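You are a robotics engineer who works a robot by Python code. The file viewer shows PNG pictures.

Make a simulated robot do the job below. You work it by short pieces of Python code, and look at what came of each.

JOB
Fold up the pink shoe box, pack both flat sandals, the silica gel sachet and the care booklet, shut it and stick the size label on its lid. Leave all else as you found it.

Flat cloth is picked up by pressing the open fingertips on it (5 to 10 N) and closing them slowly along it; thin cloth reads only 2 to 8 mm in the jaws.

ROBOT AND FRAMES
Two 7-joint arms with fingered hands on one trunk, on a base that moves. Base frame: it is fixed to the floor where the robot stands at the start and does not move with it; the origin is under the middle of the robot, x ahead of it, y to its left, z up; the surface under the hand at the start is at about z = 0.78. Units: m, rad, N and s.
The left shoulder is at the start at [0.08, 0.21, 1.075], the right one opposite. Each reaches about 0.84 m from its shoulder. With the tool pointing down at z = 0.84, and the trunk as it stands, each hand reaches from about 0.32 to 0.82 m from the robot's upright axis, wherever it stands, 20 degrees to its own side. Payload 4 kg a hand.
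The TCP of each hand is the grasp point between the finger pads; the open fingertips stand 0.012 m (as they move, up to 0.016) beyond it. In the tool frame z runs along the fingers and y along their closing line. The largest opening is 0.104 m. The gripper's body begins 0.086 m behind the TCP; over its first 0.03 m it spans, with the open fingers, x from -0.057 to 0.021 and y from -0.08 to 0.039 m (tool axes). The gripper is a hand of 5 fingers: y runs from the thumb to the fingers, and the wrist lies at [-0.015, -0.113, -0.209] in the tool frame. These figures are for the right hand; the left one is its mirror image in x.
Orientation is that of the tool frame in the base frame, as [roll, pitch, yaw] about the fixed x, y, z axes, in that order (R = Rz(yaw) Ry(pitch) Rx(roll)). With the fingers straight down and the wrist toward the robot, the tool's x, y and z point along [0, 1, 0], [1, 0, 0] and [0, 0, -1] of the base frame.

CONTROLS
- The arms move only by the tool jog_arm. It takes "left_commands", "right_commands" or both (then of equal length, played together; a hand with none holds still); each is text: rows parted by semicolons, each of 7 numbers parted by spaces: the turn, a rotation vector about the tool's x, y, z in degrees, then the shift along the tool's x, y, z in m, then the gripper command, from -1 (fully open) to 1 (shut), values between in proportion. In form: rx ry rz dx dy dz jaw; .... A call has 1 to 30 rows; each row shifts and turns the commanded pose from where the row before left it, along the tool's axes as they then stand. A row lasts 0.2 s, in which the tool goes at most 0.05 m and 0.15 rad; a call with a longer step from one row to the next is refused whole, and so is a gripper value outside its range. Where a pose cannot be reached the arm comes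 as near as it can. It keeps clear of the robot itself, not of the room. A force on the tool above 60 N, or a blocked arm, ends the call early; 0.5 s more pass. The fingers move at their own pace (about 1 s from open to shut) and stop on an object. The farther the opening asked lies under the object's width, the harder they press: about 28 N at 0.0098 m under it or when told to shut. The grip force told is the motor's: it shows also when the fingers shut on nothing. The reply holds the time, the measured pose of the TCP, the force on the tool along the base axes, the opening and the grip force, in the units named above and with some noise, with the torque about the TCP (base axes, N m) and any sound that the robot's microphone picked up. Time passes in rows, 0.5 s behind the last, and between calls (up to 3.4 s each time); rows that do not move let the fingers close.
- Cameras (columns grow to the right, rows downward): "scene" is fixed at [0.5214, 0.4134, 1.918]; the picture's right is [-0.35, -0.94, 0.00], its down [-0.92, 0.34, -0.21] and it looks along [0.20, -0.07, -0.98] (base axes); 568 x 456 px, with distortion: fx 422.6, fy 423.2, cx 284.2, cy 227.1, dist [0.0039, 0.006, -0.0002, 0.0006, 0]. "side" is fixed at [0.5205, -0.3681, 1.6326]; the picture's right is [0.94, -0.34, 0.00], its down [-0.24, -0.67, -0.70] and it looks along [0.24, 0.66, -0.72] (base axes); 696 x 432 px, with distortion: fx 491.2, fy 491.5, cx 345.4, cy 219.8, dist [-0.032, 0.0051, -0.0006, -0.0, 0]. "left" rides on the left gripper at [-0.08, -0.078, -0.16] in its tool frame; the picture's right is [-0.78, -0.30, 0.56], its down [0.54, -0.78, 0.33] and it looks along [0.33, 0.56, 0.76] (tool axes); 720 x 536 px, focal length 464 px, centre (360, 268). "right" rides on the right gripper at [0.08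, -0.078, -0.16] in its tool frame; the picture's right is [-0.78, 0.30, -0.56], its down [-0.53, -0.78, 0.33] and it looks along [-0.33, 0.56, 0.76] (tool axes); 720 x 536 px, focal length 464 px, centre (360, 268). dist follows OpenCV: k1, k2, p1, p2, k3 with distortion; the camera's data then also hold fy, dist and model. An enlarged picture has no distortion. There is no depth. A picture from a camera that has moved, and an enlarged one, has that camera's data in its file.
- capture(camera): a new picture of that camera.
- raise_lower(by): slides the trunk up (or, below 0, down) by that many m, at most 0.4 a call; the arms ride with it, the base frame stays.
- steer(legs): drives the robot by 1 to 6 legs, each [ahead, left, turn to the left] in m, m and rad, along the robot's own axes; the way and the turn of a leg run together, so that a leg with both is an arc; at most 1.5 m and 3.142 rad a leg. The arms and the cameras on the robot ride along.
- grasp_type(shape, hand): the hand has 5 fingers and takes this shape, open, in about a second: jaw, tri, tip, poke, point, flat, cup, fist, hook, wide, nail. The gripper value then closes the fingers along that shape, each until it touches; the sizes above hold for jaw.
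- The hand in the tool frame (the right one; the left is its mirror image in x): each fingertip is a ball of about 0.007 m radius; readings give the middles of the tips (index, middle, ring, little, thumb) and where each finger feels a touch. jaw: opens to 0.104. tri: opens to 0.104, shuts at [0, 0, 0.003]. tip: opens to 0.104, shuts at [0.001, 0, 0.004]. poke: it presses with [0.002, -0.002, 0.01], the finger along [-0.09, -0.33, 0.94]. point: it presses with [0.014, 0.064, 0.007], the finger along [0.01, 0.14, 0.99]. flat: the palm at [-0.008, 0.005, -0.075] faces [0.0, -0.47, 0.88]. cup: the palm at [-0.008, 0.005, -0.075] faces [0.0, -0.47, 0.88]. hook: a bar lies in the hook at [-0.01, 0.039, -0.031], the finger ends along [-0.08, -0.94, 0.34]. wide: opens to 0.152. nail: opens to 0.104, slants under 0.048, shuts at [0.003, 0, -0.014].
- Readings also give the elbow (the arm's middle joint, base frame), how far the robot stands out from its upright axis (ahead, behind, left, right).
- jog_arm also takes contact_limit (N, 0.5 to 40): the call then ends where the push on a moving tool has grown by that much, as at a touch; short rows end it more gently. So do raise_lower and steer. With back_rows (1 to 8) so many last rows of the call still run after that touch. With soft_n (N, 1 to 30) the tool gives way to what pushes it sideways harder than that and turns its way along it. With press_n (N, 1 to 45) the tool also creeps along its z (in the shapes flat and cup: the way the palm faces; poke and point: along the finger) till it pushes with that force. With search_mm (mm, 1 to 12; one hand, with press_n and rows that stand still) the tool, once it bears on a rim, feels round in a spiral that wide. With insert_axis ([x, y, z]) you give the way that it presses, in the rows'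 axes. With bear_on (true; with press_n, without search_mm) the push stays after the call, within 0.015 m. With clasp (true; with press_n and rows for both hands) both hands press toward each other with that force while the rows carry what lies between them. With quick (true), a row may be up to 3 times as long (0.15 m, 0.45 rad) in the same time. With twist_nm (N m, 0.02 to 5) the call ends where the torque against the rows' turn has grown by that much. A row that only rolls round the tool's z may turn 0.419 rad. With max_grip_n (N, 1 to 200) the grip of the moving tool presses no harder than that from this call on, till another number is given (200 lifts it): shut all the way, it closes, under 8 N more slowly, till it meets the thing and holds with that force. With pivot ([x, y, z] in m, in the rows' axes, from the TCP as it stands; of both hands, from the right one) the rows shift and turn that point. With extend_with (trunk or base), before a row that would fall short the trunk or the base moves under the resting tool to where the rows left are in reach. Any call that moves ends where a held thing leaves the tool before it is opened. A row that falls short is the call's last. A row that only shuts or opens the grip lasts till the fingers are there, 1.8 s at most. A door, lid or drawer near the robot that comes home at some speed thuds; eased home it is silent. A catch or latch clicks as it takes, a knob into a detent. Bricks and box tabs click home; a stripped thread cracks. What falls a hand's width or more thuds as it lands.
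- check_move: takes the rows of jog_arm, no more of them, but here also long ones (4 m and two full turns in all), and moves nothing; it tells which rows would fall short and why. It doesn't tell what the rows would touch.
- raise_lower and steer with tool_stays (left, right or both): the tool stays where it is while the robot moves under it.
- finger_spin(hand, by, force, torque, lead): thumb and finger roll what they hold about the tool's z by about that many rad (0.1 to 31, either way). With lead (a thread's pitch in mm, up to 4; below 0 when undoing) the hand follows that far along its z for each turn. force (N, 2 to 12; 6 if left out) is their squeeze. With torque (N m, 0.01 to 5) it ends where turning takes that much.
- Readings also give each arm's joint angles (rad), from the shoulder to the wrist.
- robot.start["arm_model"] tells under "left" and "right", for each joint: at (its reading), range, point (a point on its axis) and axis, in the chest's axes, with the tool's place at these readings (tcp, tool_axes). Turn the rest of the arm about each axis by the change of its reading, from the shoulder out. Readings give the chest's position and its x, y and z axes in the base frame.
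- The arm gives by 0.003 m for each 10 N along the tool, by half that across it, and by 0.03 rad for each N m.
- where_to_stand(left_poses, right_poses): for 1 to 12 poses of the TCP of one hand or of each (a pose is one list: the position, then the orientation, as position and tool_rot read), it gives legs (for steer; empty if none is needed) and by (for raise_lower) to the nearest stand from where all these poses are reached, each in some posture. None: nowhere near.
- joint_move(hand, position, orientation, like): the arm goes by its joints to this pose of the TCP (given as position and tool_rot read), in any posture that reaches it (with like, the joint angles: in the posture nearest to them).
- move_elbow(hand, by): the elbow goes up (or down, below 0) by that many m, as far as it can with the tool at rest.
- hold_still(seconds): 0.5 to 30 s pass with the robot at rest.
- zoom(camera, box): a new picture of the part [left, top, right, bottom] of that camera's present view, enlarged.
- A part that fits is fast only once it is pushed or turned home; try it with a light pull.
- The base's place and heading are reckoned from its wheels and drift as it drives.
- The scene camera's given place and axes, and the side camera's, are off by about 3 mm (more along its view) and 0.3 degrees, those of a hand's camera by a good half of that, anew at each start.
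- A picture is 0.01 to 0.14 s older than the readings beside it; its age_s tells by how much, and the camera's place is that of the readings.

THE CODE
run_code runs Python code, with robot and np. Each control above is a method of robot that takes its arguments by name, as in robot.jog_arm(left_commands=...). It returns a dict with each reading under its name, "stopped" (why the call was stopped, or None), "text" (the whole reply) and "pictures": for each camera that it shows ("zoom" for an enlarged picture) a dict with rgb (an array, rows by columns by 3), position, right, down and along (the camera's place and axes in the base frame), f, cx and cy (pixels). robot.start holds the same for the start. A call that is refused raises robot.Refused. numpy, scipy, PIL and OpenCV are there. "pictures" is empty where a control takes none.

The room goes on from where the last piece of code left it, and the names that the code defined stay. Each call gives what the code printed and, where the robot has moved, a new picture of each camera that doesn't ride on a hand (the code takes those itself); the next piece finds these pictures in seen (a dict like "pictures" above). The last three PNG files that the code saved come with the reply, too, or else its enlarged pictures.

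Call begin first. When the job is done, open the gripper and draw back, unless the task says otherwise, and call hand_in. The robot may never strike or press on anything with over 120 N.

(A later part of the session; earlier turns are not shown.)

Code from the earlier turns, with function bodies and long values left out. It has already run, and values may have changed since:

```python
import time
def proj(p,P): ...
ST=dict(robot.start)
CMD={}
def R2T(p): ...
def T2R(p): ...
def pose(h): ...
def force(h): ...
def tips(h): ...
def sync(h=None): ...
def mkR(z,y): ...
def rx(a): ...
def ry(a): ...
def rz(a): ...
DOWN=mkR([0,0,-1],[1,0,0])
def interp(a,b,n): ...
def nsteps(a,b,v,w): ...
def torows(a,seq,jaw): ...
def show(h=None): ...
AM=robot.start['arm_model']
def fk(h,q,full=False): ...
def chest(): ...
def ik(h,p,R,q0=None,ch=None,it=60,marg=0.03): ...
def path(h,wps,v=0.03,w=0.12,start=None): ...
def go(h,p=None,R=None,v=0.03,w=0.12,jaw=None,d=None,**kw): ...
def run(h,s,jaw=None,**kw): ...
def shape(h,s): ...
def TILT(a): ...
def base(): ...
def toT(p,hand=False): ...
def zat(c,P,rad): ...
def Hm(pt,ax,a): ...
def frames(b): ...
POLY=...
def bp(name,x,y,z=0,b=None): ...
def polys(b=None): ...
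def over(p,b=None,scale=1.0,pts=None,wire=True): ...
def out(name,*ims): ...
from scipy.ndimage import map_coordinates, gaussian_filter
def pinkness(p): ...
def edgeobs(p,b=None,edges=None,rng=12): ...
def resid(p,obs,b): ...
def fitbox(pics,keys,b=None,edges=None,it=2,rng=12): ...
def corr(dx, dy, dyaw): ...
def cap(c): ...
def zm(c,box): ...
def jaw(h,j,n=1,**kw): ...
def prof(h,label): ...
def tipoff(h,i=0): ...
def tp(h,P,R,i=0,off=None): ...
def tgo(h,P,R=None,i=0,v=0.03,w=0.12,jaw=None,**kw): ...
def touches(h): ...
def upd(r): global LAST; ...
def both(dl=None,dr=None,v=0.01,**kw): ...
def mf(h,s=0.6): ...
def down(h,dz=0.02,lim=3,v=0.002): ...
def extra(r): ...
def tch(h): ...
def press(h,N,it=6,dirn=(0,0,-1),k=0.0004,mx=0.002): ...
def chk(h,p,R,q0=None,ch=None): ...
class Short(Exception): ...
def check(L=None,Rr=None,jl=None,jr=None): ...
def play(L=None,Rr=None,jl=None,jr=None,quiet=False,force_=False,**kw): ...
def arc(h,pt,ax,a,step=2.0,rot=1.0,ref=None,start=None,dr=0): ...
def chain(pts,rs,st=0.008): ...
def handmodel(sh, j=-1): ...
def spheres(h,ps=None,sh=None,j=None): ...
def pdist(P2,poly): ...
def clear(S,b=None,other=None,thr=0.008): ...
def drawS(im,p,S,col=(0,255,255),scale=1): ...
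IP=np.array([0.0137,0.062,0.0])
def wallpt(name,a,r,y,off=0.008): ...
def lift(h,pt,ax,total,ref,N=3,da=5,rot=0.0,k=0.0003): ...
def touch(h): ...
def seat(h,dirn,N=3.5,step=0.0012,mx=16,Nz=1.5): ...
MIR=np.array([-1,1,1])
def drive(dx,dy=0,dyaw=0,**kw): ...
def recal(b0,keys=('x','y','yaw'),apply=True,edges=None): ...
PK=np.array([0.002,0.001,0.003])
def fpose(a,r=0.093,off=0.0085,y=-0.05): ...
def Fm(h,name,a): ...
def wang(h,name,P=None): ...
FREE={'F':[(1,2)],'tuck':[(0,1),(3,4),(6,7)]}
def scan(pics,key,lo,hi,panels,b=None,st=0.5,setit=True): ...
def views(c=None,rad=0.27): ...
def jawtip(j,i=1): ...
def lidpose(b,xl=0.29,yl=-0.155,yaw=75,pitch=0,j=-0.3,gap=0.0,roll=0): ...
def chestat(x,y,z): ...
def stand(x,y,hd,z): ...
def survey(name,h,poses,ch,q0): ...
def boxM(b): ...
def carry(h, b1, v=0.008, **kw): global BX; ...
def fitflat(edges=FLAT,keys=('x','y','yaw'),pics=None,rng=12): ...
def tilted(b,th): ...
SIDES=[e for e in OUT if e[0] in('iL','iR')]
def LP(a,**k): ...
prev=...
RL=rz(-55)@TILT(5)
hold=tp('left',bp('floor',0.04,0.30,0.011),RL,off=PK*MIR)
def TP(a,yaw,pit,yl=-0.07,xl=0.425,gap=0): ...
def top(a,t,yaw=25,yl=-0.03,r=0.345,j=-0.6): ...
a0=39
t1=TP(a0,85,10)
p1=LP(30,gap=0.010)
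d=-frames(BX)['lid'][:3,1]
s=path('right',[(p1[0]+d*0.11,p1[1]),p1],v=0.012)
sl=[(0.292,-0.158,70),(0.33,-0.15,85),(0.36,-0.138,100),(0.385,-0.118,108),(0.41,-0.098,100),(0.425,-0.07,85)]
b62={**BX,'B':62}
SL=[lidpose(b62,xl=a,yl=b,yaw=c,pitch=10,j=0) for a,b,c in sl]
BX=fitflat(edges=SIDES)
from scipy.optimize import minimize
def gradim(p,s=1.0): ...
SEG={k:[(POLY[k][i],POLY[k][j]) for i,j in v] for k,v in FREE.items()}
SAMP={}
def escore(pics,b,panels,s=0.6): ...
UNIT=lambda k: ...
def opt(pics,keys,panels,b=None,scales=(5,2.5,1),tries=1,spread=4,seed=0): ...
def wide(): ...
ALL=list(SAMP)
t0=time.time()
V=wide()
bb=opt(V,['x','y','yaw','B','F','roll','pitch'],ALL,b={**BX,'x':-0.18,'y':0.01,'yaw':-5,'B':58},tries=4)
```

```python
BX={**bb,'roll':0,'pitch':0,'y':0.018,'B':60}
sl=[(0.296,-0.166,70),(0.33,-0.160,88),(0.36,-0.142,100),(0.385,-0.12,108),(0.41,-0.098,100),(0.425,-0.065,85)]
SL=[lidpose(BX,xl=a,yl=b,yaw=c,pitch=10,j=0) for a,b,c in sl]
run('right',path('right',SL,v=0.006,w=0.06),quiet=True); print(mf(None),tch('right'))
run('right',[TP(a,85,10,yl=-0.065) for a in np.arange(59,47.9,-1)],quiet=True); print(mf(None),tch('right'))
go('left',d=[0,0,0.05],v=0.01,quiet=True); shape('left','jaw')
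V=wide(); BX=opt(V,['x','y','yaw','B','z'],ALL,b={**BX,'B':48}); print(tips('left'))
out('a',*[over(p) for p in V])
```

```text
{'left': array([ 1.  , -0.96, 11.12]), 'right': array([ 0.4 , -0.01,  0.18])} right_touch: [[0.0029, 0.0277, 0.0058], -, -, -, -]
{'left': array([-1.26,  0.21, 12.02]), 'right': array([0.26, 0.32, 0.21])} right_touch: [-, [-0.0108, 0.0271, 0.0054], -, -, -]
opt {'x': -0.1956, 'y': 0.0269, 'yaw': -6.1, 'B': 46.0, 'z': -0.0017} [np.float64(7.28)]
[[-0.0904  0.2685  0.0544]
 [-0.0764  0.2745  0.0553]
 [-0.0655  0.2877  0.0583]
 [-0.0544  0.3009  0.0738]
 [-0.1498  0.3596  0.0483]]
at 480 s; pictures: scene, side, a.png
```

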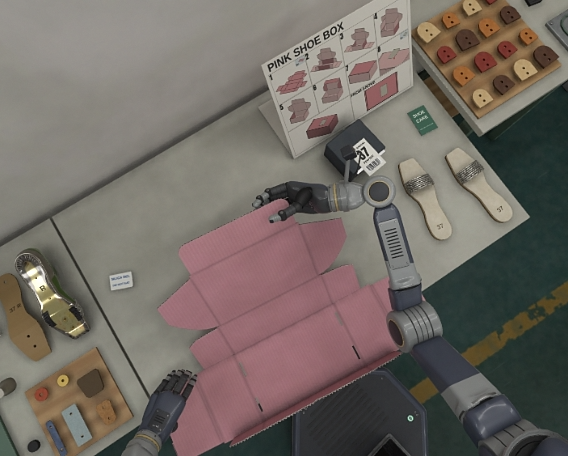

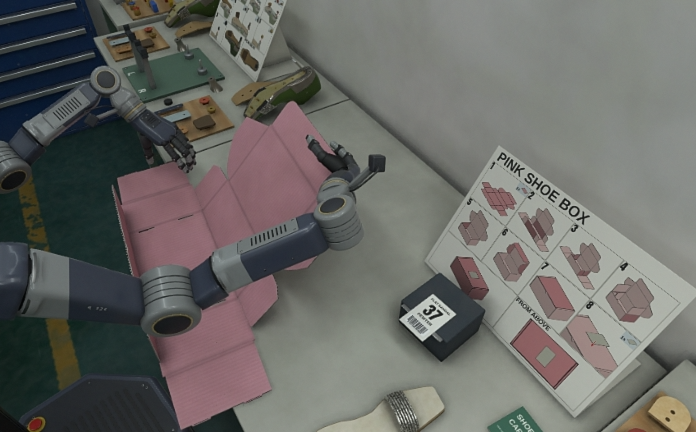

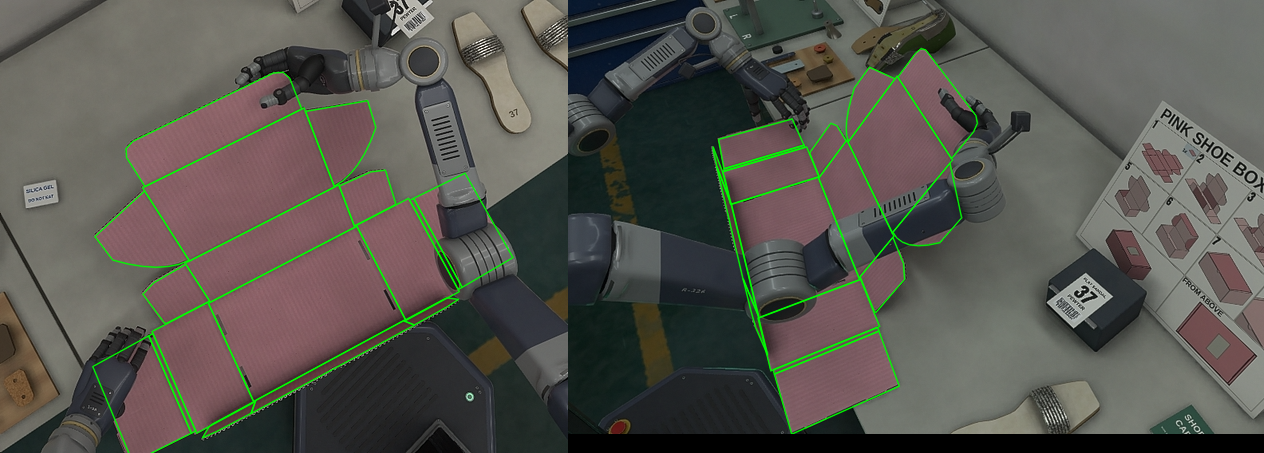

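```python
BX['z']=0.0
shape('left','poke')
def lidloc(h,i=1,name='lid'): return (np.linalg.inv(frames(BX)[name])@np.r_[tips(h)[i],1])[:3]
print(lidloc('right'),lidloc('right',0))
RL=rz(-15)@TILT(10)
def HPp(x,y,z=0.0135,R=None,b=None): return tp('left',bp('floor',x,y,z,b),RL if R is None else R,off=PK*MIR)
s=path('left',[(CMD['left'][0]+[-0.02,-0.02,0.09],None),HPp(0.04,0.05,0.14),HPp(0.05,-0.09,0.06),HPp(0.06,-0.09,0.0135)],v=0.02)
SR=spheres('right'); print([clear(spheres('left',p),BX,SR,thr=0.006) for p in s[::2]])
run('left',s)
def pushbox(dx,dyaw,yp,xp=0.08,xl=0.42,n=14):
    # left finger pushes the back wall's foot; the right hand goes along with the predicted pose
    b1={**BX,'x':BX['x']+dx,'yaw':BX['yaw']+dyaw}
    play(L=interp(CMD['left'],HPp(xp,yp,b=b1),n),Rr=interp(CMD['right'],lidpose(b1,xl=xl,yl=-0.065,yaw=85,pitch=10,j=0),n),quiet=True); print(mf(None),tch('left'),tch('right'))
    V=wide(); b=opt(V,['x','y','yaw','B'],ALL,b=b1); out('a',*[over(p,b) for p in V]); return b
run('left',path('left',[HPp(0.076,-0.09)],v=0.004),quiet=True); print(mf(None),tch('left'))
BX=pushbox(0.02,4,-0.09,xl=0.43)
```

```text
[ 0.44   -0.0608 -0.0106] [ 0.456  -0.0629 -0.0089]
[{}, {}, {}, {}, {}, {}, {}, {}, {}, {}, {}, {}, {}, {}, {'index/floor': 5}]
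left p [-0.1473 -0.066   0.0162] err [-0.8  0.7 -0.1] 0.4deg F [-0.4  0.2  0.7] gap 0.0001 gf 0.0 q [-0.16  0.49 -1.04  1.52 -0.16 -1.19  0.83]
{'left': array([ 0.1 ,  0.42, -0.26]), 'right': array([ 0.32, -0.09, -0.48])} None
{'left': array([-1.43,  0.21,  2.01]), 'right': array([0.28, 0.23, 0.01])} left_touch: [[-0.0044, 0.004, 0.0113], -, -, -, -] None
opt {'x': -0.1791, 'y': 0.0242, 'yaw': -2.9, 'B': 45.8} [np.float64(6.91)]
at 496 s; pictures: scene, side, a.png
```

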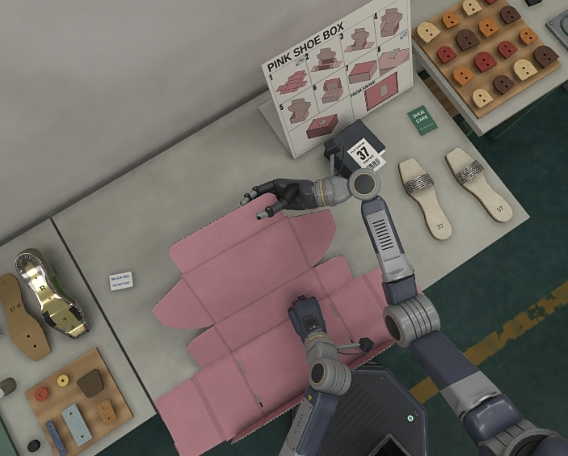

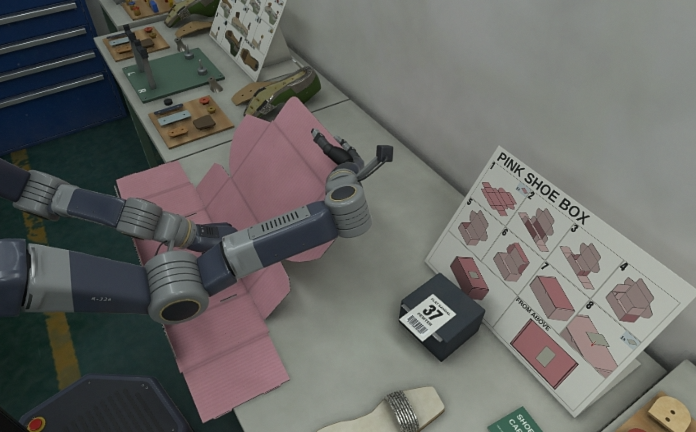

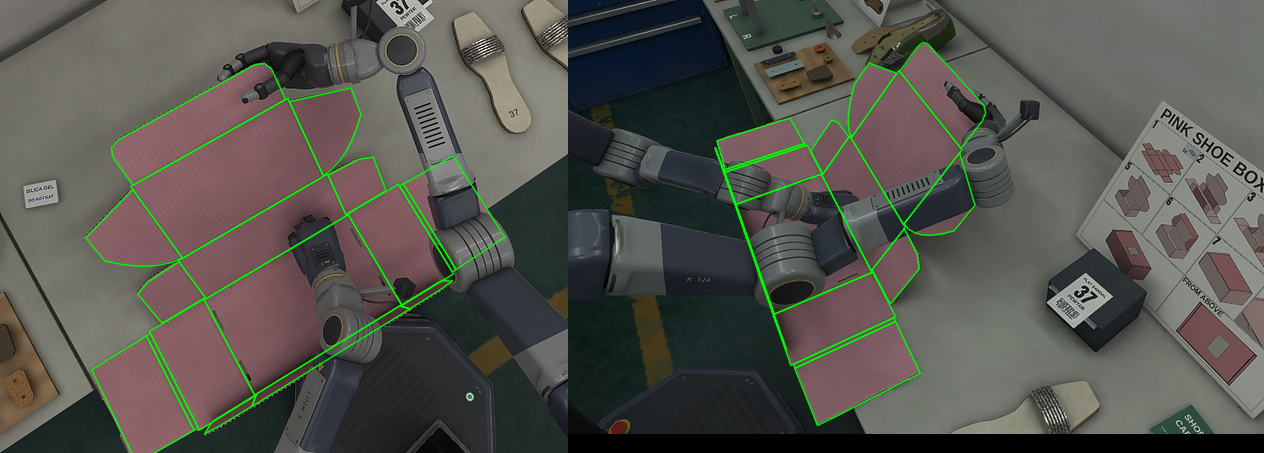

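```python
BX['B']=49
BX=pushbox(0.014,2.5,-0.09,xl=0.422,n=10); print(lidloc('right'))
run('left',path('left',[HPp(0.06,-0.07,0.02),HPp(0.035,-0.02,0.016)],v=0.01),quiet=True); press('left',15,it=12,k=0.0003)
def TPb(a,xl=0.415,yl=-0.06,j=0): return lidpose({**BX,'B':a},xl=xl,yl=yl,yaw=85,pitch=10,j=j)
SLh=spheres('left'); print([clear(spheres('right',TPb(a)),{**BX,'B':a},SLh,thr=0) for a in(60,70,84)],clear(SLh,{**BX,'B':86}))
run('right',path('right',[TPb(52)],v=0.005)+[TPb(a) for a in np.arange(53,84.1,1)],quiet=True); print(mf(None),tch('right'))
V=wide(); BX=opt(V,['x','y','yaw','B','lid'],ALL,b={**BX,'B':81,'lid':4}); out('a',*[over(p) for p in V]); print(lidloc('right'),lidloc('right',4))
```

```text
{'left': array([-1.2 , -0.31,  0.96]), 'right': array([ 0.33, -0.31, -0.37])} left_touch: [[-0.0051, 0.0035, 0.011], -, -, -, -] None
opt {'x': -0.1705, 'y': 0.0231, 'yaw': -1.5, 'B': 48.4} [np.float64(6.54)]
[ 0.4266 -0.0603 -0.0098]
left press 12.8 [-0.1448  0.0026  0.011 ] left_touch: [[-0.0063, -0.0071, 0.0074], -, -, -, -]
[{}, {}, {'middle/tuck': 0}] {'index/floor': -5, 'index/table': -4}
{'left': array([ 2.17,  0.41, 12.13]), 'right': array([ 0.57, -0.4 , -0.01])} right_touch: [-, [-0.0115, 0.0279, 0.0047], -, -, -]
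opt {'x': -0.17, 'y': 0.023, 'yaw': -1.5, 'B': 80.2, 'lid': 6.1} [np.float64(6.35)]
[ 0.4178 -0.0614 -0.0109] [ 0.4309 -0.0732  0.0553]
at 521 s; pictures: scene, side, a.png
```

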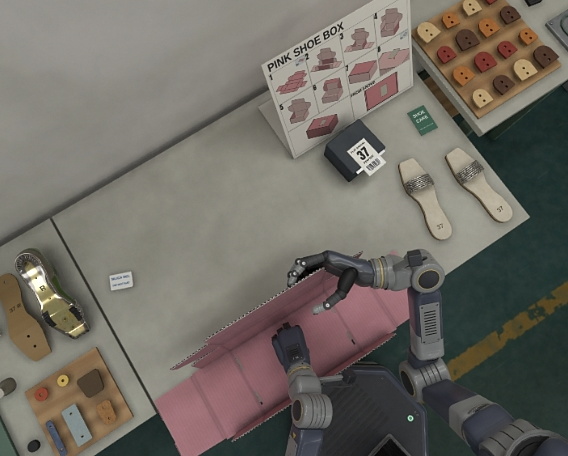

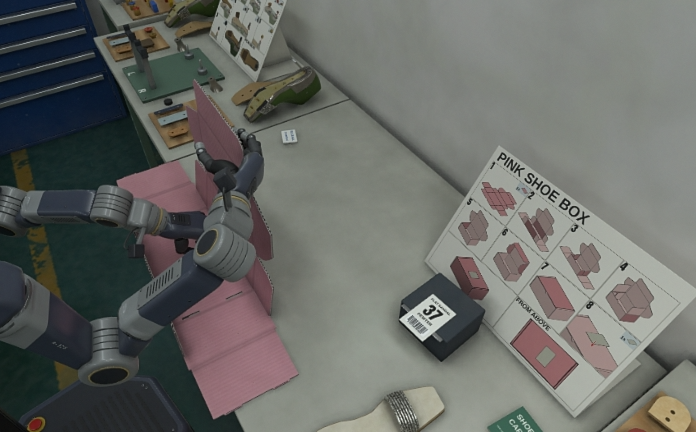

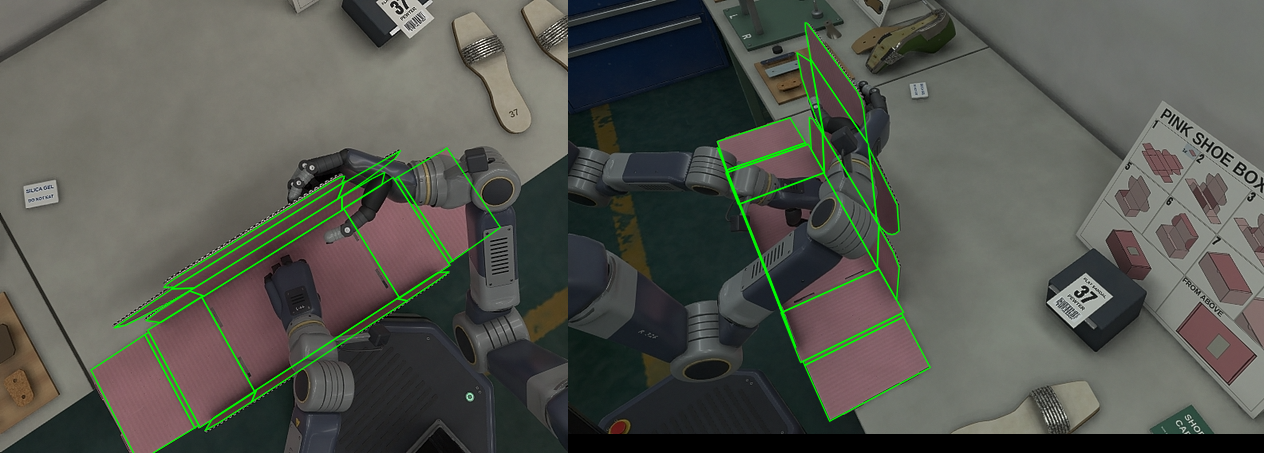

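```python
js=np.linspace(0,0.85,10)[1:]
s=[lidpose({**BX,'B':81},xl=0.417,yl=-0.061,yaw=85,pitch=10*(1-j/0.85),j=j,gap=0.001) for j in js]
s=interp(CMD['right'],s[0],2)+s[1:]; run('right',s,[0.03,js[0]]+list(js[1:]),quiet=True)
jaw('right',1.0,max_grip_n=10); print(mf('right'),tch('right'),ST['right_finger_gap'])
press('right',3,it=8,k=0.0005,mx=0.001)
go('left',d=[0,0,0.012],v=0.002,quiet=True); print(mf(None))
V=wide(); BX=opt(V,['x','y','yaw','B','lid'],ALL); out('a',*[over(p) for p in V])
```

```text
[ 0.55 -2.61  0.17] right_touch: [[0.0069, 0.0062, 0.0034], [-0.0111, 0.0056, 0.0026], [-0.028, 0.006, -0.0006], [-0.0427, 0.0053, -0.0122], [0.0014, 0.0024, -0.0002]] 0.0096
right press 2.6 [-0.0456 -0.0462  0.3423] right_touch: [[0.0065, 0.0061, 0.0036], [-0.0121, 0.0062, 0.0024], [-0.0288, 0.0056, -0.001], [-0.0426, 0.0054, -0.0116], [0.0016, 0.0029, 0.0]]
{'left': array([0.08, 0.23, 0.4 ]), 'right': array([ 0.67, -0.92,  2.71])}
opt {'x': -0.1702, 'y': 0.0239, 'yaw': -1.5, 'B': 81.0, 'lid': 5.9} [np.float64(6.5)]
at 531 s; pictures: scene, side, a.png
```

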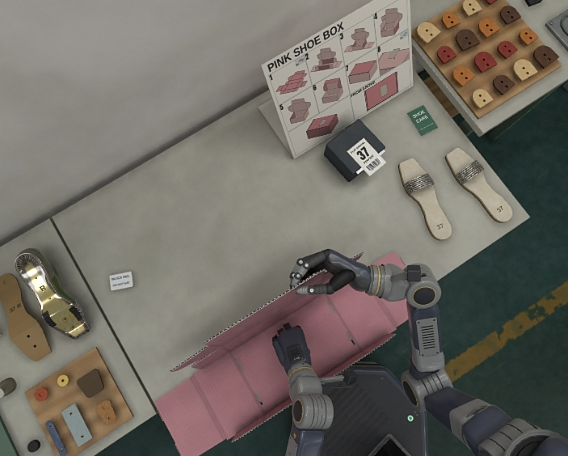

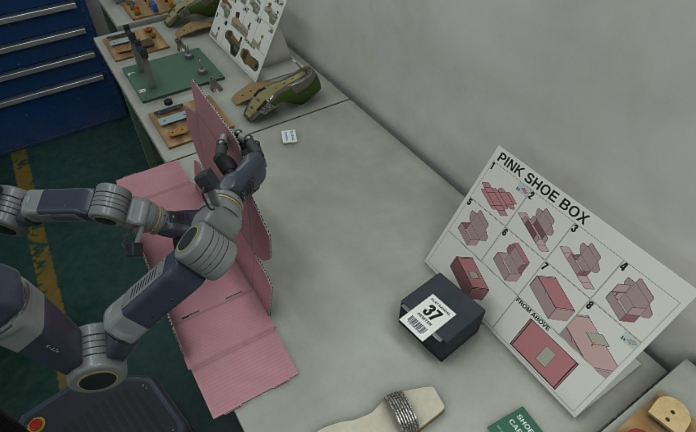

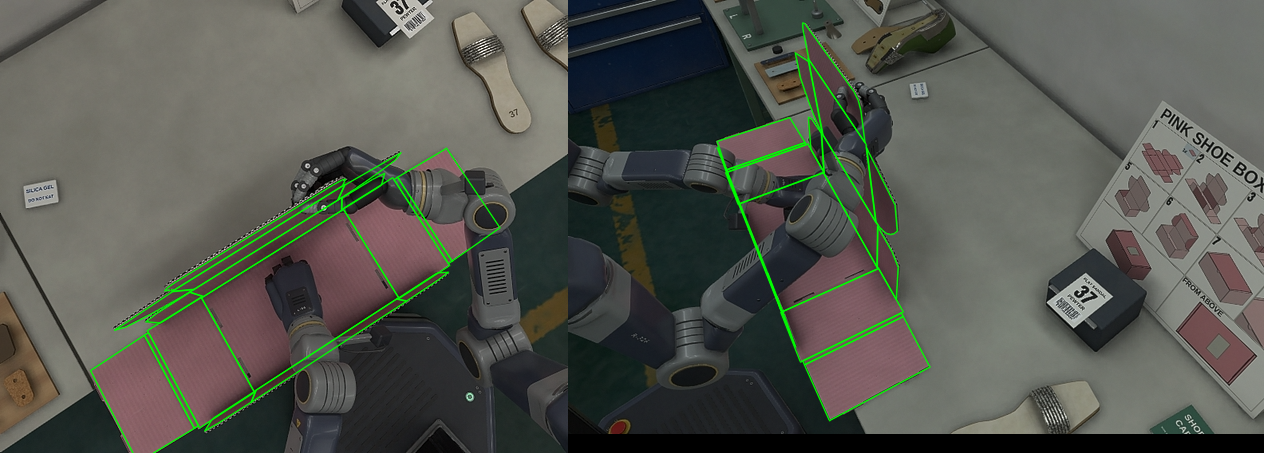

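```python
RL2=rz(-45)@TILT(15); hold=HPp(0.04,0.315,0.016,RL2)
s=path('left',[(CMD['left'][0]+[-0.01,0.08,0.03],None),(CMD['left'][0]+[-0.01,0.22,0.12],None),(hold[0]+[0,0,0.07],RL2),hold],v=0.015)
SR=spheres('right',j=0.85); cl=[clear(spheres('left',p),BX,SR,thr=0.008) for p in s]; print([c for c in cl if c]); print(clear(spheres('left',hold),{**BX,'B':120}))
assert all(min(c.values())>2 for c in cl if c)
run('left',s,quiet=True); press('left',8,it=10,k=0.0003)
def swing(h,pt,ax,total,N=2.5,da=5,k=0.0003,step=1.0):
    pt=np.array(pt,float); ax=np.array(ax,float); dr=0; n=int(round(abs(total)/da))
    for i in range(n):
        run(h,arc(h,pt,ax,total/n,step=step,dr=dr),quiet=True)
        P=CMD[h][0]; rad=P-pt; rad-=ax*(rad@ax); r=np.linalg.norm(rad); rad/=r; tan=np.cross(ax,rad)
        F=mf(h,0.5); dr=np.clip((F@rad-N)*k,-0.001,0.001); print(i,'r %.4f Fr %.1f Ft %.1f'%(r,F@rad,F@tan))
axB=-frames(BX)['floor'][:3,1]; ptB=bp('floor',0.0895,0,0.001)
swing('right',ptB,axB,15)
V=wide(); BX=opt(V,['x','y','yaw','B','lid'],ALL,b={**BX,'B':96}); out('a',*[over(p) for p in V])
```

```text
[]
{}
left press 7.1 [-0.1296  0.3441  0.0116] left_touch: [[-0.0071, -0.0093, 0.0072], -, -, -, -]
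0 r 0.3336 Fr 5.8 Ft -0.7
1 r 0.3346 Fr 3.3 Ft -0.7
2 r 0.3349 Fr 3.3 Ft -0.4
opt {'x': -0.171, 'y': 0.027, 'yaw': -1.1, 'B': 96.1, 'lid': 5.2} [np.float64(6.43)]
at 553 s; pictures: scene, side, a.png
```

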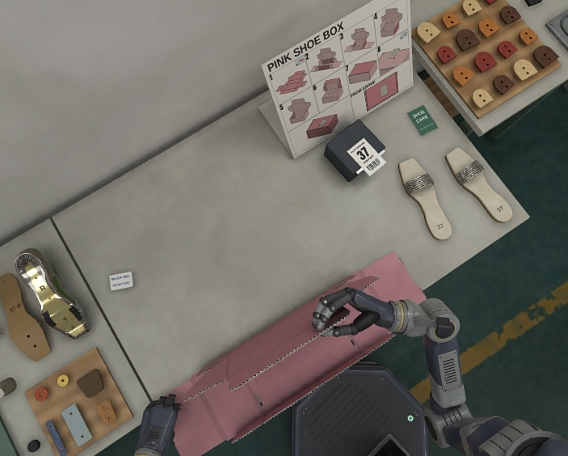

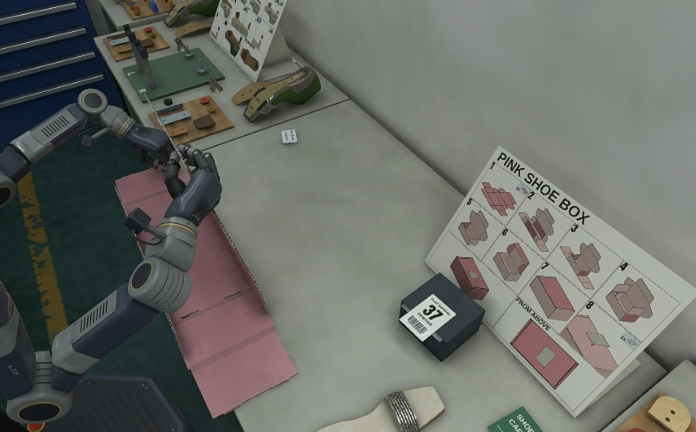

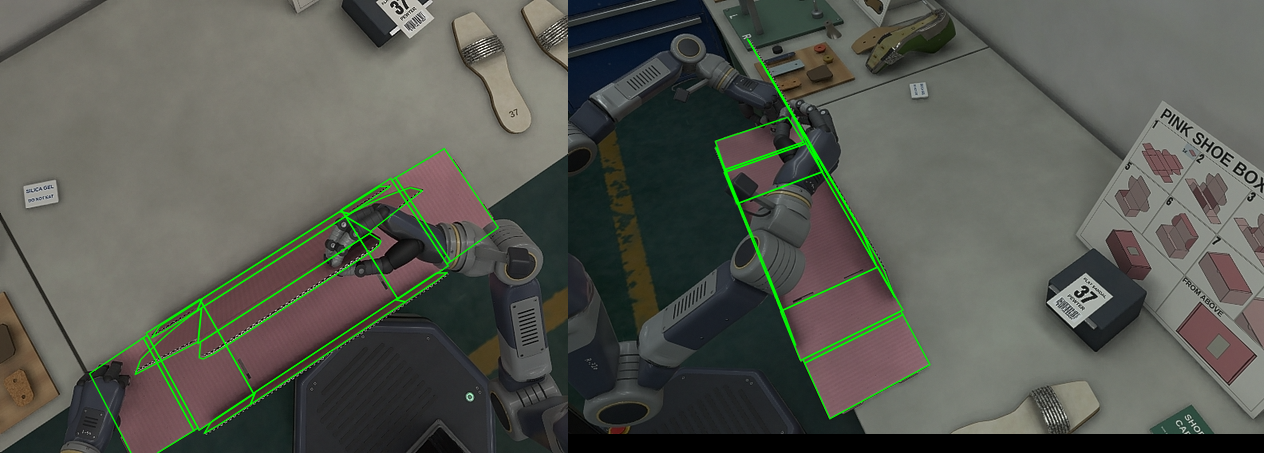

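```python
swing('right',ptB,axB,20); mf(None,5)
V=wide(); BX=opt(V,['x','y','yaw','B','lid'],ALL,b={**BX,'B':116}); out('a',*[over(p) for p in V])
swing('right',ptB,axB,-20,N=1.0); swing('right',ptB,axB,-8,N=0.5,da=4)
V=wide(); BX=opt(V,['x','y','yaw','B','lid'],ALL,b={**BX,'B':BX['B']-25,'lid':1}); out('b',*[over(p) for p in V])
```

```text
0 r 0.3349 Fr 3.5 Ft -0.9
1 r 0.3352 Fr 3.7 Ft -0.7
2 r 0.3356 Fr 3.7 Ft -1.0
3 r 0.3359 Fr 4.7 Ft -0.6
opt {'x': -0.1709, 'y': 0.0262, 'yaw': -1.2, 'B': 113.4, 'lid': 8.9} [np.float64(6.02)]
0 r 0.3359 Fr 2.3 Ft -0.8
1 r 0.3363 Fr 2.9 Ft -0.9
2 r 0.3369 Fr 0.5 Ft -0.5
3 r 0.3367 Fr 0.7 Ft 0.1
0 r 0.3367 Fr 0.2 Ft -0.4
1 r 0.3366 Fr 1.5 Ft -0.2
opt {'x': -0.1704, 'y': 0.0246, 'yaw': -1.4, 'B': 92.5, 'lid': -1.0} [np.float64(6.68)]
at 578 s; pictures: scene, side, a.png, b.png
```

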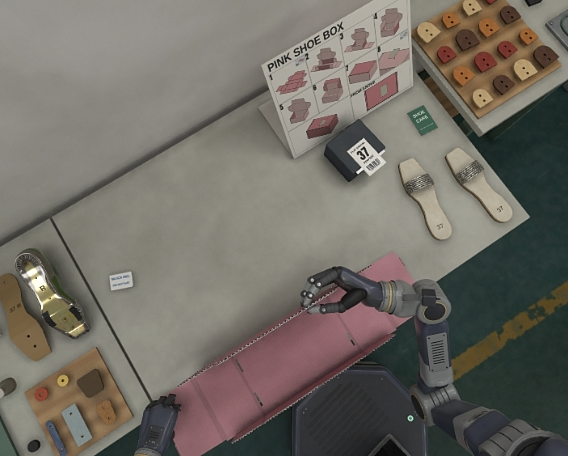

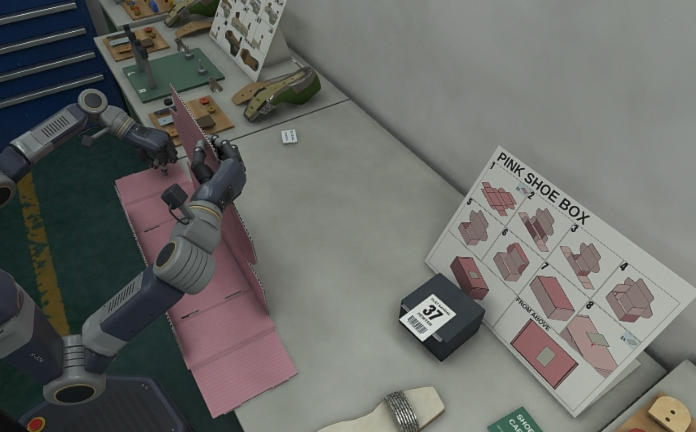

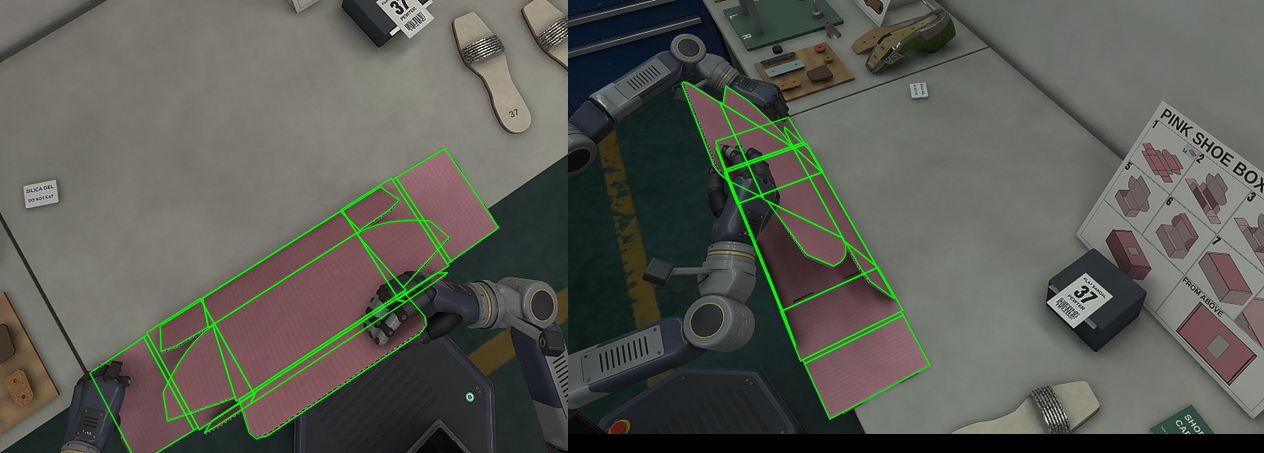

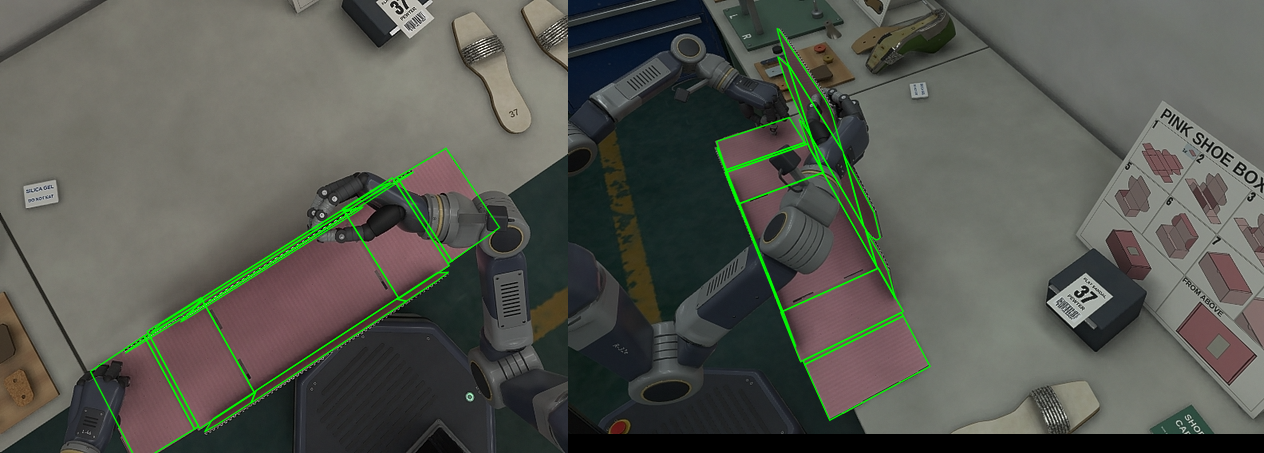

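```python
jaw('right',-0.8,n=2); mf(None,4); print(tch('right'))
V=wide(); BX=opt(V,['B','lid'],ALL,b={**BX,'B':88,'lid':0},tries=3,spread=3); out('a',*[over(p) for p in V])
```

```text
None
opt {'B': 90.0, 'lid': -0.3} [np.float64(6.84), np.float64(5.96), np.float64(5.96)]
at 583 s; pictures: scene, side, a.png
```

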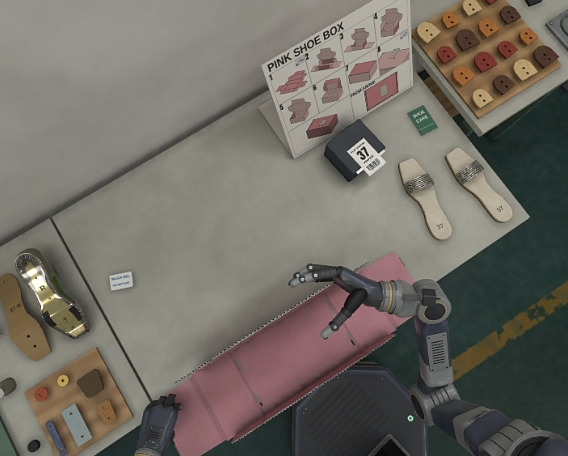

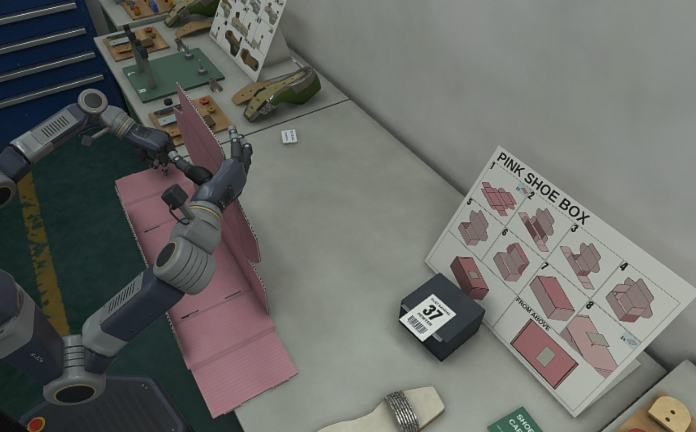

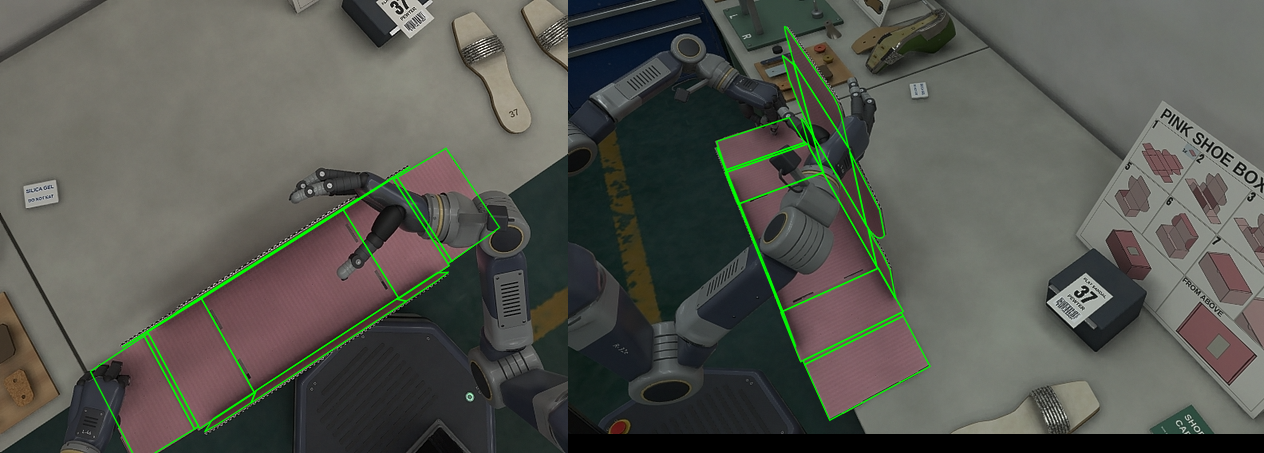

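```python
go('right',d=[0,-0.2,0.02],v=0.02,quiet=True); go('left',d=[0,0,0.06],quiet=True)
play(L=path('left',[([-0.24,0.27,0.22],rz(-10)@TILT(5))]),Rr=path('right',[([-0.2,-0.3,0.28],mkR([0.75,0.5,-0.4],[0.6,-0.75,0])),([-0.22,-0.22,0.22],rz(10)@TILT(5))]),quiet=True)
_frames=frames
def frames(b):
    F=_frames(b); Tz=np.eye(4); Tz[2,3]=-b.get('off',0); return {k:M@Tz for k,M in F.items()}
BX['off']=0.0; UNIT=lambda k: 0.002 if k in('x','y','z') else 0.001 if k=='off' else (0.5 if k in('yaw','pitch','roll') else 1.0)
mf(None); V=wide(); PL,PR=cap('left'),cap('right')
for pics in (V,[PL,PR],V+[PL,PR]):
    bb=opt(pics,['x','y','z','yaw','B','lid','F','off'],ALL,b={**BX,'z':0.002,'off':0.001},scales=(3,1.5,0.8)); print(bb['z'],bb['off'])
out('a',over(PL,bb),over(PR,bb))
```

```text
opt {'x': -0.1711, 'y': 0.0247, 'z': -0.0001, 'yaw': -1.3, 'B': 90.0, 'lid': -0.2, 'F': 94.3, 'off': 0.0} [np.float64(8.21)]
-0.00010777822246086184 0.00097794286188852
opt {'x': -0.1717, 'y': 0.0256, 'z': -0.0015, 'yaw': -1.2, 'B': 88.1, 'lid': 1.3, 'F': 93.9, 'off': 0.0} [np.float64(3.28)]
-0.0015135943965427431 0.00019426305482242218
opt {'x': -0.1715, 'y': 0.0255, 'z': -0.0006, 'yaw': -1.2, 'B': 89.2, 'lid': 0.8, 'F': 94.1, 'off': 0.0} [np.float64(11.4)]
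-0.0005575133773976436 0.0007633787608143128
at 593 s; pictures: scene, side, a.png
```

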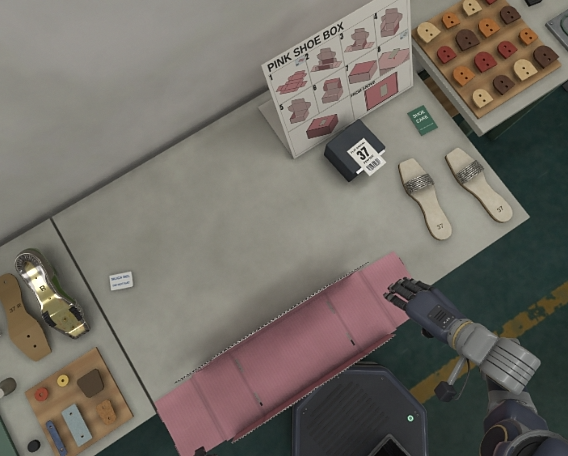

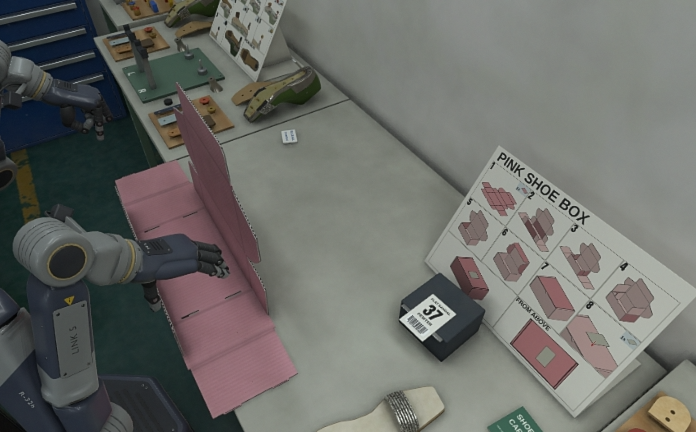

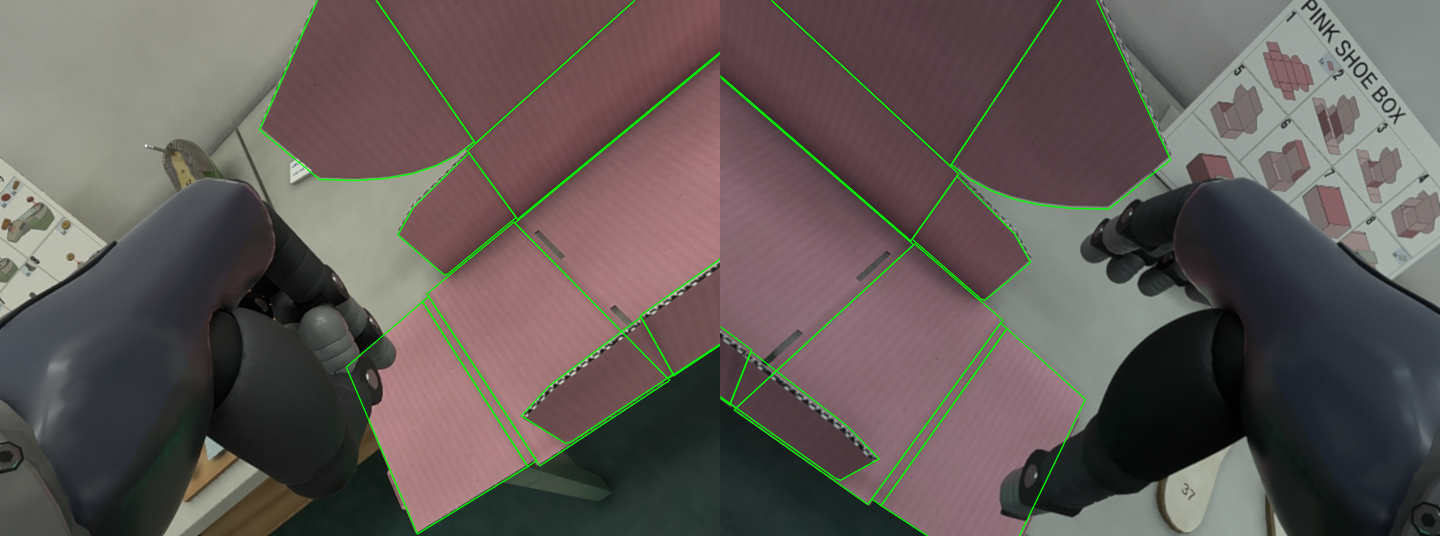

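```python
BX={**bb,'z':0.001,'off':0.0005,'B':89.5,'lid':0.3}
def ORI(yaw,tilt,roll): return rz(yaw)@ry(-tilt)@DOWN@rz(roll)
def earpt(n,a,r=0.068,hz=0.075,off=0.0085,b=None):
    b={**(b or BX),n:a}; s=1 if n[2]=='L' else -1; sx=-1 if n[1]=='F' else 1
    return bp(n,sx*(0.0895+hz),s*(0.143+r),-off,b),b
def margin(h,ps,q0,ch=None):
    q,e,a=ik(h,*ps,q0=q0,ch=ch,it=30); rg=np.array(AM[h]['range']); m=np.minimum(q-rg[:,0],rg[:,1]-q).min()
    return (m if e<0.002 and a<1 else -1),q
def minclear(S,b,other,skip=()):
    c=clear(S,b,other,thr=0.03); c={k:(v-10 if 'other' in k else v) for k,v in c.items() if k not in skip}
    return min(c.items(),key=lambda kv:kv[1]) if c else('-',30)
def tipless(S,n=2):
    S=dict(S); S['index']=S['index'][:-n]; return S
RH=rz(-90)@TILT(0); holdL=(bp('floor',-0.008,-0.012,0.0135),RH); SH=spheres('left',holdL,'jaw',-1); print(clear(SH,{**BX,'eFR':115,'eBR':115},thr=0.015)); chk('left',*holdL)
def evalear(h,n,sh,o0,o1,SH,q0,hz=0.075,angs=(0,30,60,90,114)):
    off=(IP if sh=='point' else PK)*(MIR if h=='left' else 1); mc=('-',99); mm=9; q=q0
    for a in angs:
        P,b=earpt(n,a,hz=hz); o=np.array(o0)+(np.array(o1)-o0)*a/114; ps=tp(h,P,ORI(*o),off=off)
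        S=tipless(spheres(h,ps,sh),3); c=minclear(S,b,SH,skip=('index/'+n,)); c2=clear({'index':S['index']},b).get('index/'+n,9)+8; c=min(c,('shaft',c2),key=lambda t:t[1]); mc=min(mc,c,key=lambda t:t[1])
        if mc[1]<0: return mc,-1
        m,q=margin(h,ps,q); mm=min(mm,m)
    return mc,round(float(mm),2)
q0=np.array(ST['right_joint angles'])
for n,sh,o0,o1 in [('eFR','poke',(10,25,0),(70,25,0)),('eFR','poke',(20,35,0),(80,35,0)),('eFR','point',(20,10,0),(80,10,0)),('eFR','point',(45,45,45),(80,45,45)),('eFR','point',(45,20,0),(90,20,0)),
  ('eBR','point',(80,60,90),(80,60,90)),('eBR','point',(85,60,90),(70,50,90)),('eBR','poke',(80,60,90),(80,60,90)),('eBR','poke',(70,60,90),(70,60,90)),('eBR','point',(95,60,90),(80,50,60)),('eBR','point',(100,65,90),(90,55,90))]:
    print(n,sh,o0,o1,evalear('right',n,sh,o0,o1,SH,q0))
print(ORI(90,60,90))
```

```text
{'index/floor': 2, 'index/table': 4, 'middle/floor': 1, 'middle/table': 3, 'ring/floor': 5, 'ring/table': 7, 'thumb/floor': 3, 'thumb/table': 5}
left ik [ 0.29  0.8  -1.24  1.36  1.25 -1.24 -0.92] err 0.000 0.0
eFR poke (10, 25, 0) (70, 25, 0) (('shaft', 3), 0.17)
eFR poke (20, 35, 0) (80, 35, 0) (('shaft', 6), 0.13)
eFR point (20, 10, 0) (80, 10, 0) (('shaft', 16), 0.04)
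eFR point (45, 45, 45) (80, 45, 45) (('thumb/eFR', 13), 0.38)
eFR point (45, 20, 0) (90, 20, 0) (('shaft', 17), 0.03)
eBR point (80, 60, 90) (80, 60, 90) (('palm/eFR', -15), -1)
eBR point (85, 60, 90) (70, 50, 90) (('palm/eFR', -13), -1)
eBR poke (80, 60, 90) (80, 60, 90) (('thumb/eBR', 1), 0.61)
eBR poke (70, 60, 90) (70, 60, 90) (('thumb/eBR', 0), 0.53)
eBR point (95, 60, 90) (80, 50, 60) (('shaft', 2), 0.32)
eBR point (100, 65, 90) (90, 55, 90) (('shaft', 5), 0.26)
[[-0.     1.     0.   ]
 [ 0.5   -0.     0.866]
 [ 0.866  0.    -0.5  ]]
at 593 s; pictures: none, as the robot has not moved
```

```python
Bsave=dict(BX); BX['eFR']=85; rs=np.random.RandomState(1); res=[]
t0=time.time()
for i in range(70):
    o0=(rs.uniform(70,115),rs.uniform(50,75),rs.uniform(65,105)); o1=(rs.uniform(55,110),rs.uniform(40,70),rs.uniform(30,100)); hz=rs.choice([0.06,0.075])
    mc,mm=evalear('right','eBR','point',o0,o1,SH,q0,hz=hz); res.append((min(mc[1],mm*50),mc,mm,np.round(o0),np.round(o1),hz))
res.sort(key=lambda r:-r[0]); [print(r) for r in res[:5]]; print(time.time()-t0); BX=Bsave
shape('left','jaw'); shape('right','point')
s=path('left',[(holdL[0]+[-0.01,0.1,0.17],rz(-60)@TILT(0)),(holdL[0]+[0,0,0.14],RH),(holdL[0]+[0,0,0.003],RH)],v=0.02)
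cl=[clear(spheres('left',p),BX,spheres('right'),thr=0.008) for p in s]; print([c for c in cl if c])
```

```text
(8, ('thumb/eFR', 8), 0.22, array([112.,  73.,  81.]), array([108.,  45.,  39.]), np.float64(0.075))
(5, ('thumb/eFR', 5), 0.16, array([111.,  66.,  66.]), array([106.,  61., 100.]), np.float64(0.075))
(4, ('thumb/eFR', 4), 0.24, array([111.,  62.,  70.]), array([97., 46., 35.]), np.float64(0.06))
(1, ('shaft', 1), 0.15, array([75., 57., 74.]), array([108.,  48.,  46.]), np.float64(0.075))
(1, ('thumb/eFR', 1), 0.16, array([110.,  63.,  88.]), array([105.,  49.,  81.]), np.float64(0.075))
30.85551953315735
[{'index/floor': 5, 'index/table': 7, 'middle/floor': 4, 'middle/table': 6, 'thumb/floor': 6, 'thumb/table': 8}]
at 596 s; pictures: scene, side
```

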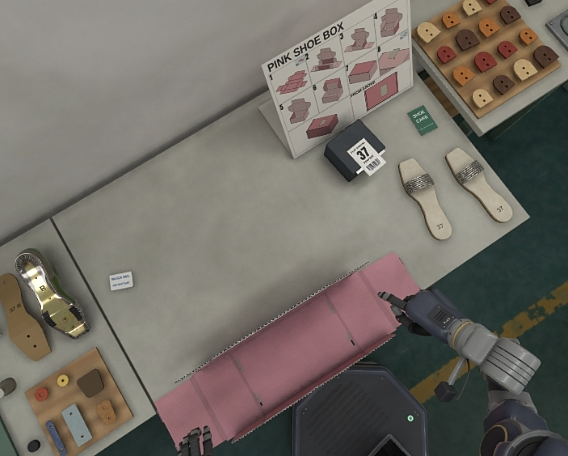

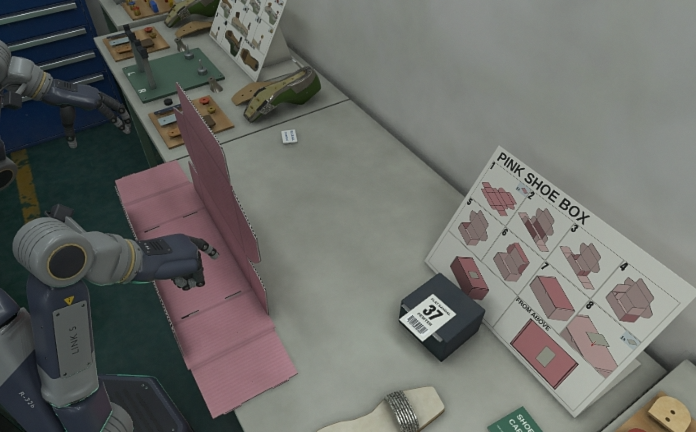

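```python
run('left',s,quiet=True); press('left',14,it=12,k=0.0003)
def earpose(h,n,a,o0,o1,off=0.0085,r=0.068,hz=0.075,amax=114):
    o=np.array(o0)+(np.array(o1)-np.array(o0))*np.clip(a,0,amax)/amax
    return tp(h,earpt(n,a,r,hz,off)[0],ORI(*o),off=IP*(MIR if h=='left' else 1))
def safe(h,s,b=None,thr=0.003,j=None,sh=None,ign=()):
    o='left' if h=='right' else 'right'; SO=spheres(o); bad={}
    for p in s:
        for k,v in clear(spheres(h,p,sh,j),b or BX,SO,thr=thr).items():
            if k not in ign: bad[k]=min(v,bad.get(k,99))
    if bad: print('CLOSE',bad)
    return not bad or min(v-(8 if 'other' in k else 0) for k,v in bad.items())>=0
o0,o1=(45,45,45),(80,45,45)
pre=earpose('right','eFR',0,o0,o1,off=0.025)
s=path('right',[(pre[0]+[0,-0.02,0.1],pre[1]),pre],v=0.02); assert safe('right',s); run('right',s,quiet=True)
run('right',path('right',[earpose('right','eFR',0,o0,o1)],v=0.005),quiet=True); prev=0
for a in(15,40,70,95,112):
    run('right',[earpose('right','eFR',x,o0,o1) for x in np.linspace(prev,a,int((a-prev)/2.5)+1)[1:]],quiet=True); prev=a; print(a,mf('right'),tch('right'))
def near(n): 
    c=bp('floor',0,-0.16 if n=='R' else 0.16,0.05); return [zat('scene',c,0.17),zat('side',c,0.15)]
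V=near('R')+[cap('right')]; BX=opt(V,['x','y','yaw','eFR','F'],ALL,b={**BX,'eFR':110},scales=(4,2,1)); out('a',*[over(p) for p in V])
```

```text
left press 13.4 [-0.1854 -0.0416  0.011 ] left_touch: [-, [0.009, 0.0621, 0.0116], -, -, [-0.001, -0.0593, 0.0091]]
right hand would fall short: row 1, 2, 3, 4, 5, 6, 7, 8, 9, 10, 11, 12, 13, 14 (row 1: the arm would meet the robot's body; short by 0.009 m and 0.052 rad; another posture of the arm reaches the last pose; with extend_with the robot looks for a place from which the rows are in reach)
Traceback (most recent call last):
  File "code61", line 14, in <module>
    s=path('right',[(pre[0]+[0,-0.02,0.1],pre[1]),pre],v=0.02); assert safe('right',s); run('right',s,quiet=True)
                                                                                        ~~~^^^^^^^^^^^^^^^^^^^^^^
  File "code7", line 64, in run
    def run(h,s,jaw=None,**kw): return play(L=s,jl=jaw,**kw) if h=='left' else play(Rr=s,jr=jaw,**kw)
                                                                               ~~~~^^^^^^^^^^^^^^^^^^
  File "code17", line 13, in play
    if not force_ and not check(L,Rr): raise Short()
                                       ^^^^^^^^^^^^^
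Short
at 611 s; pictures: scene, side
```

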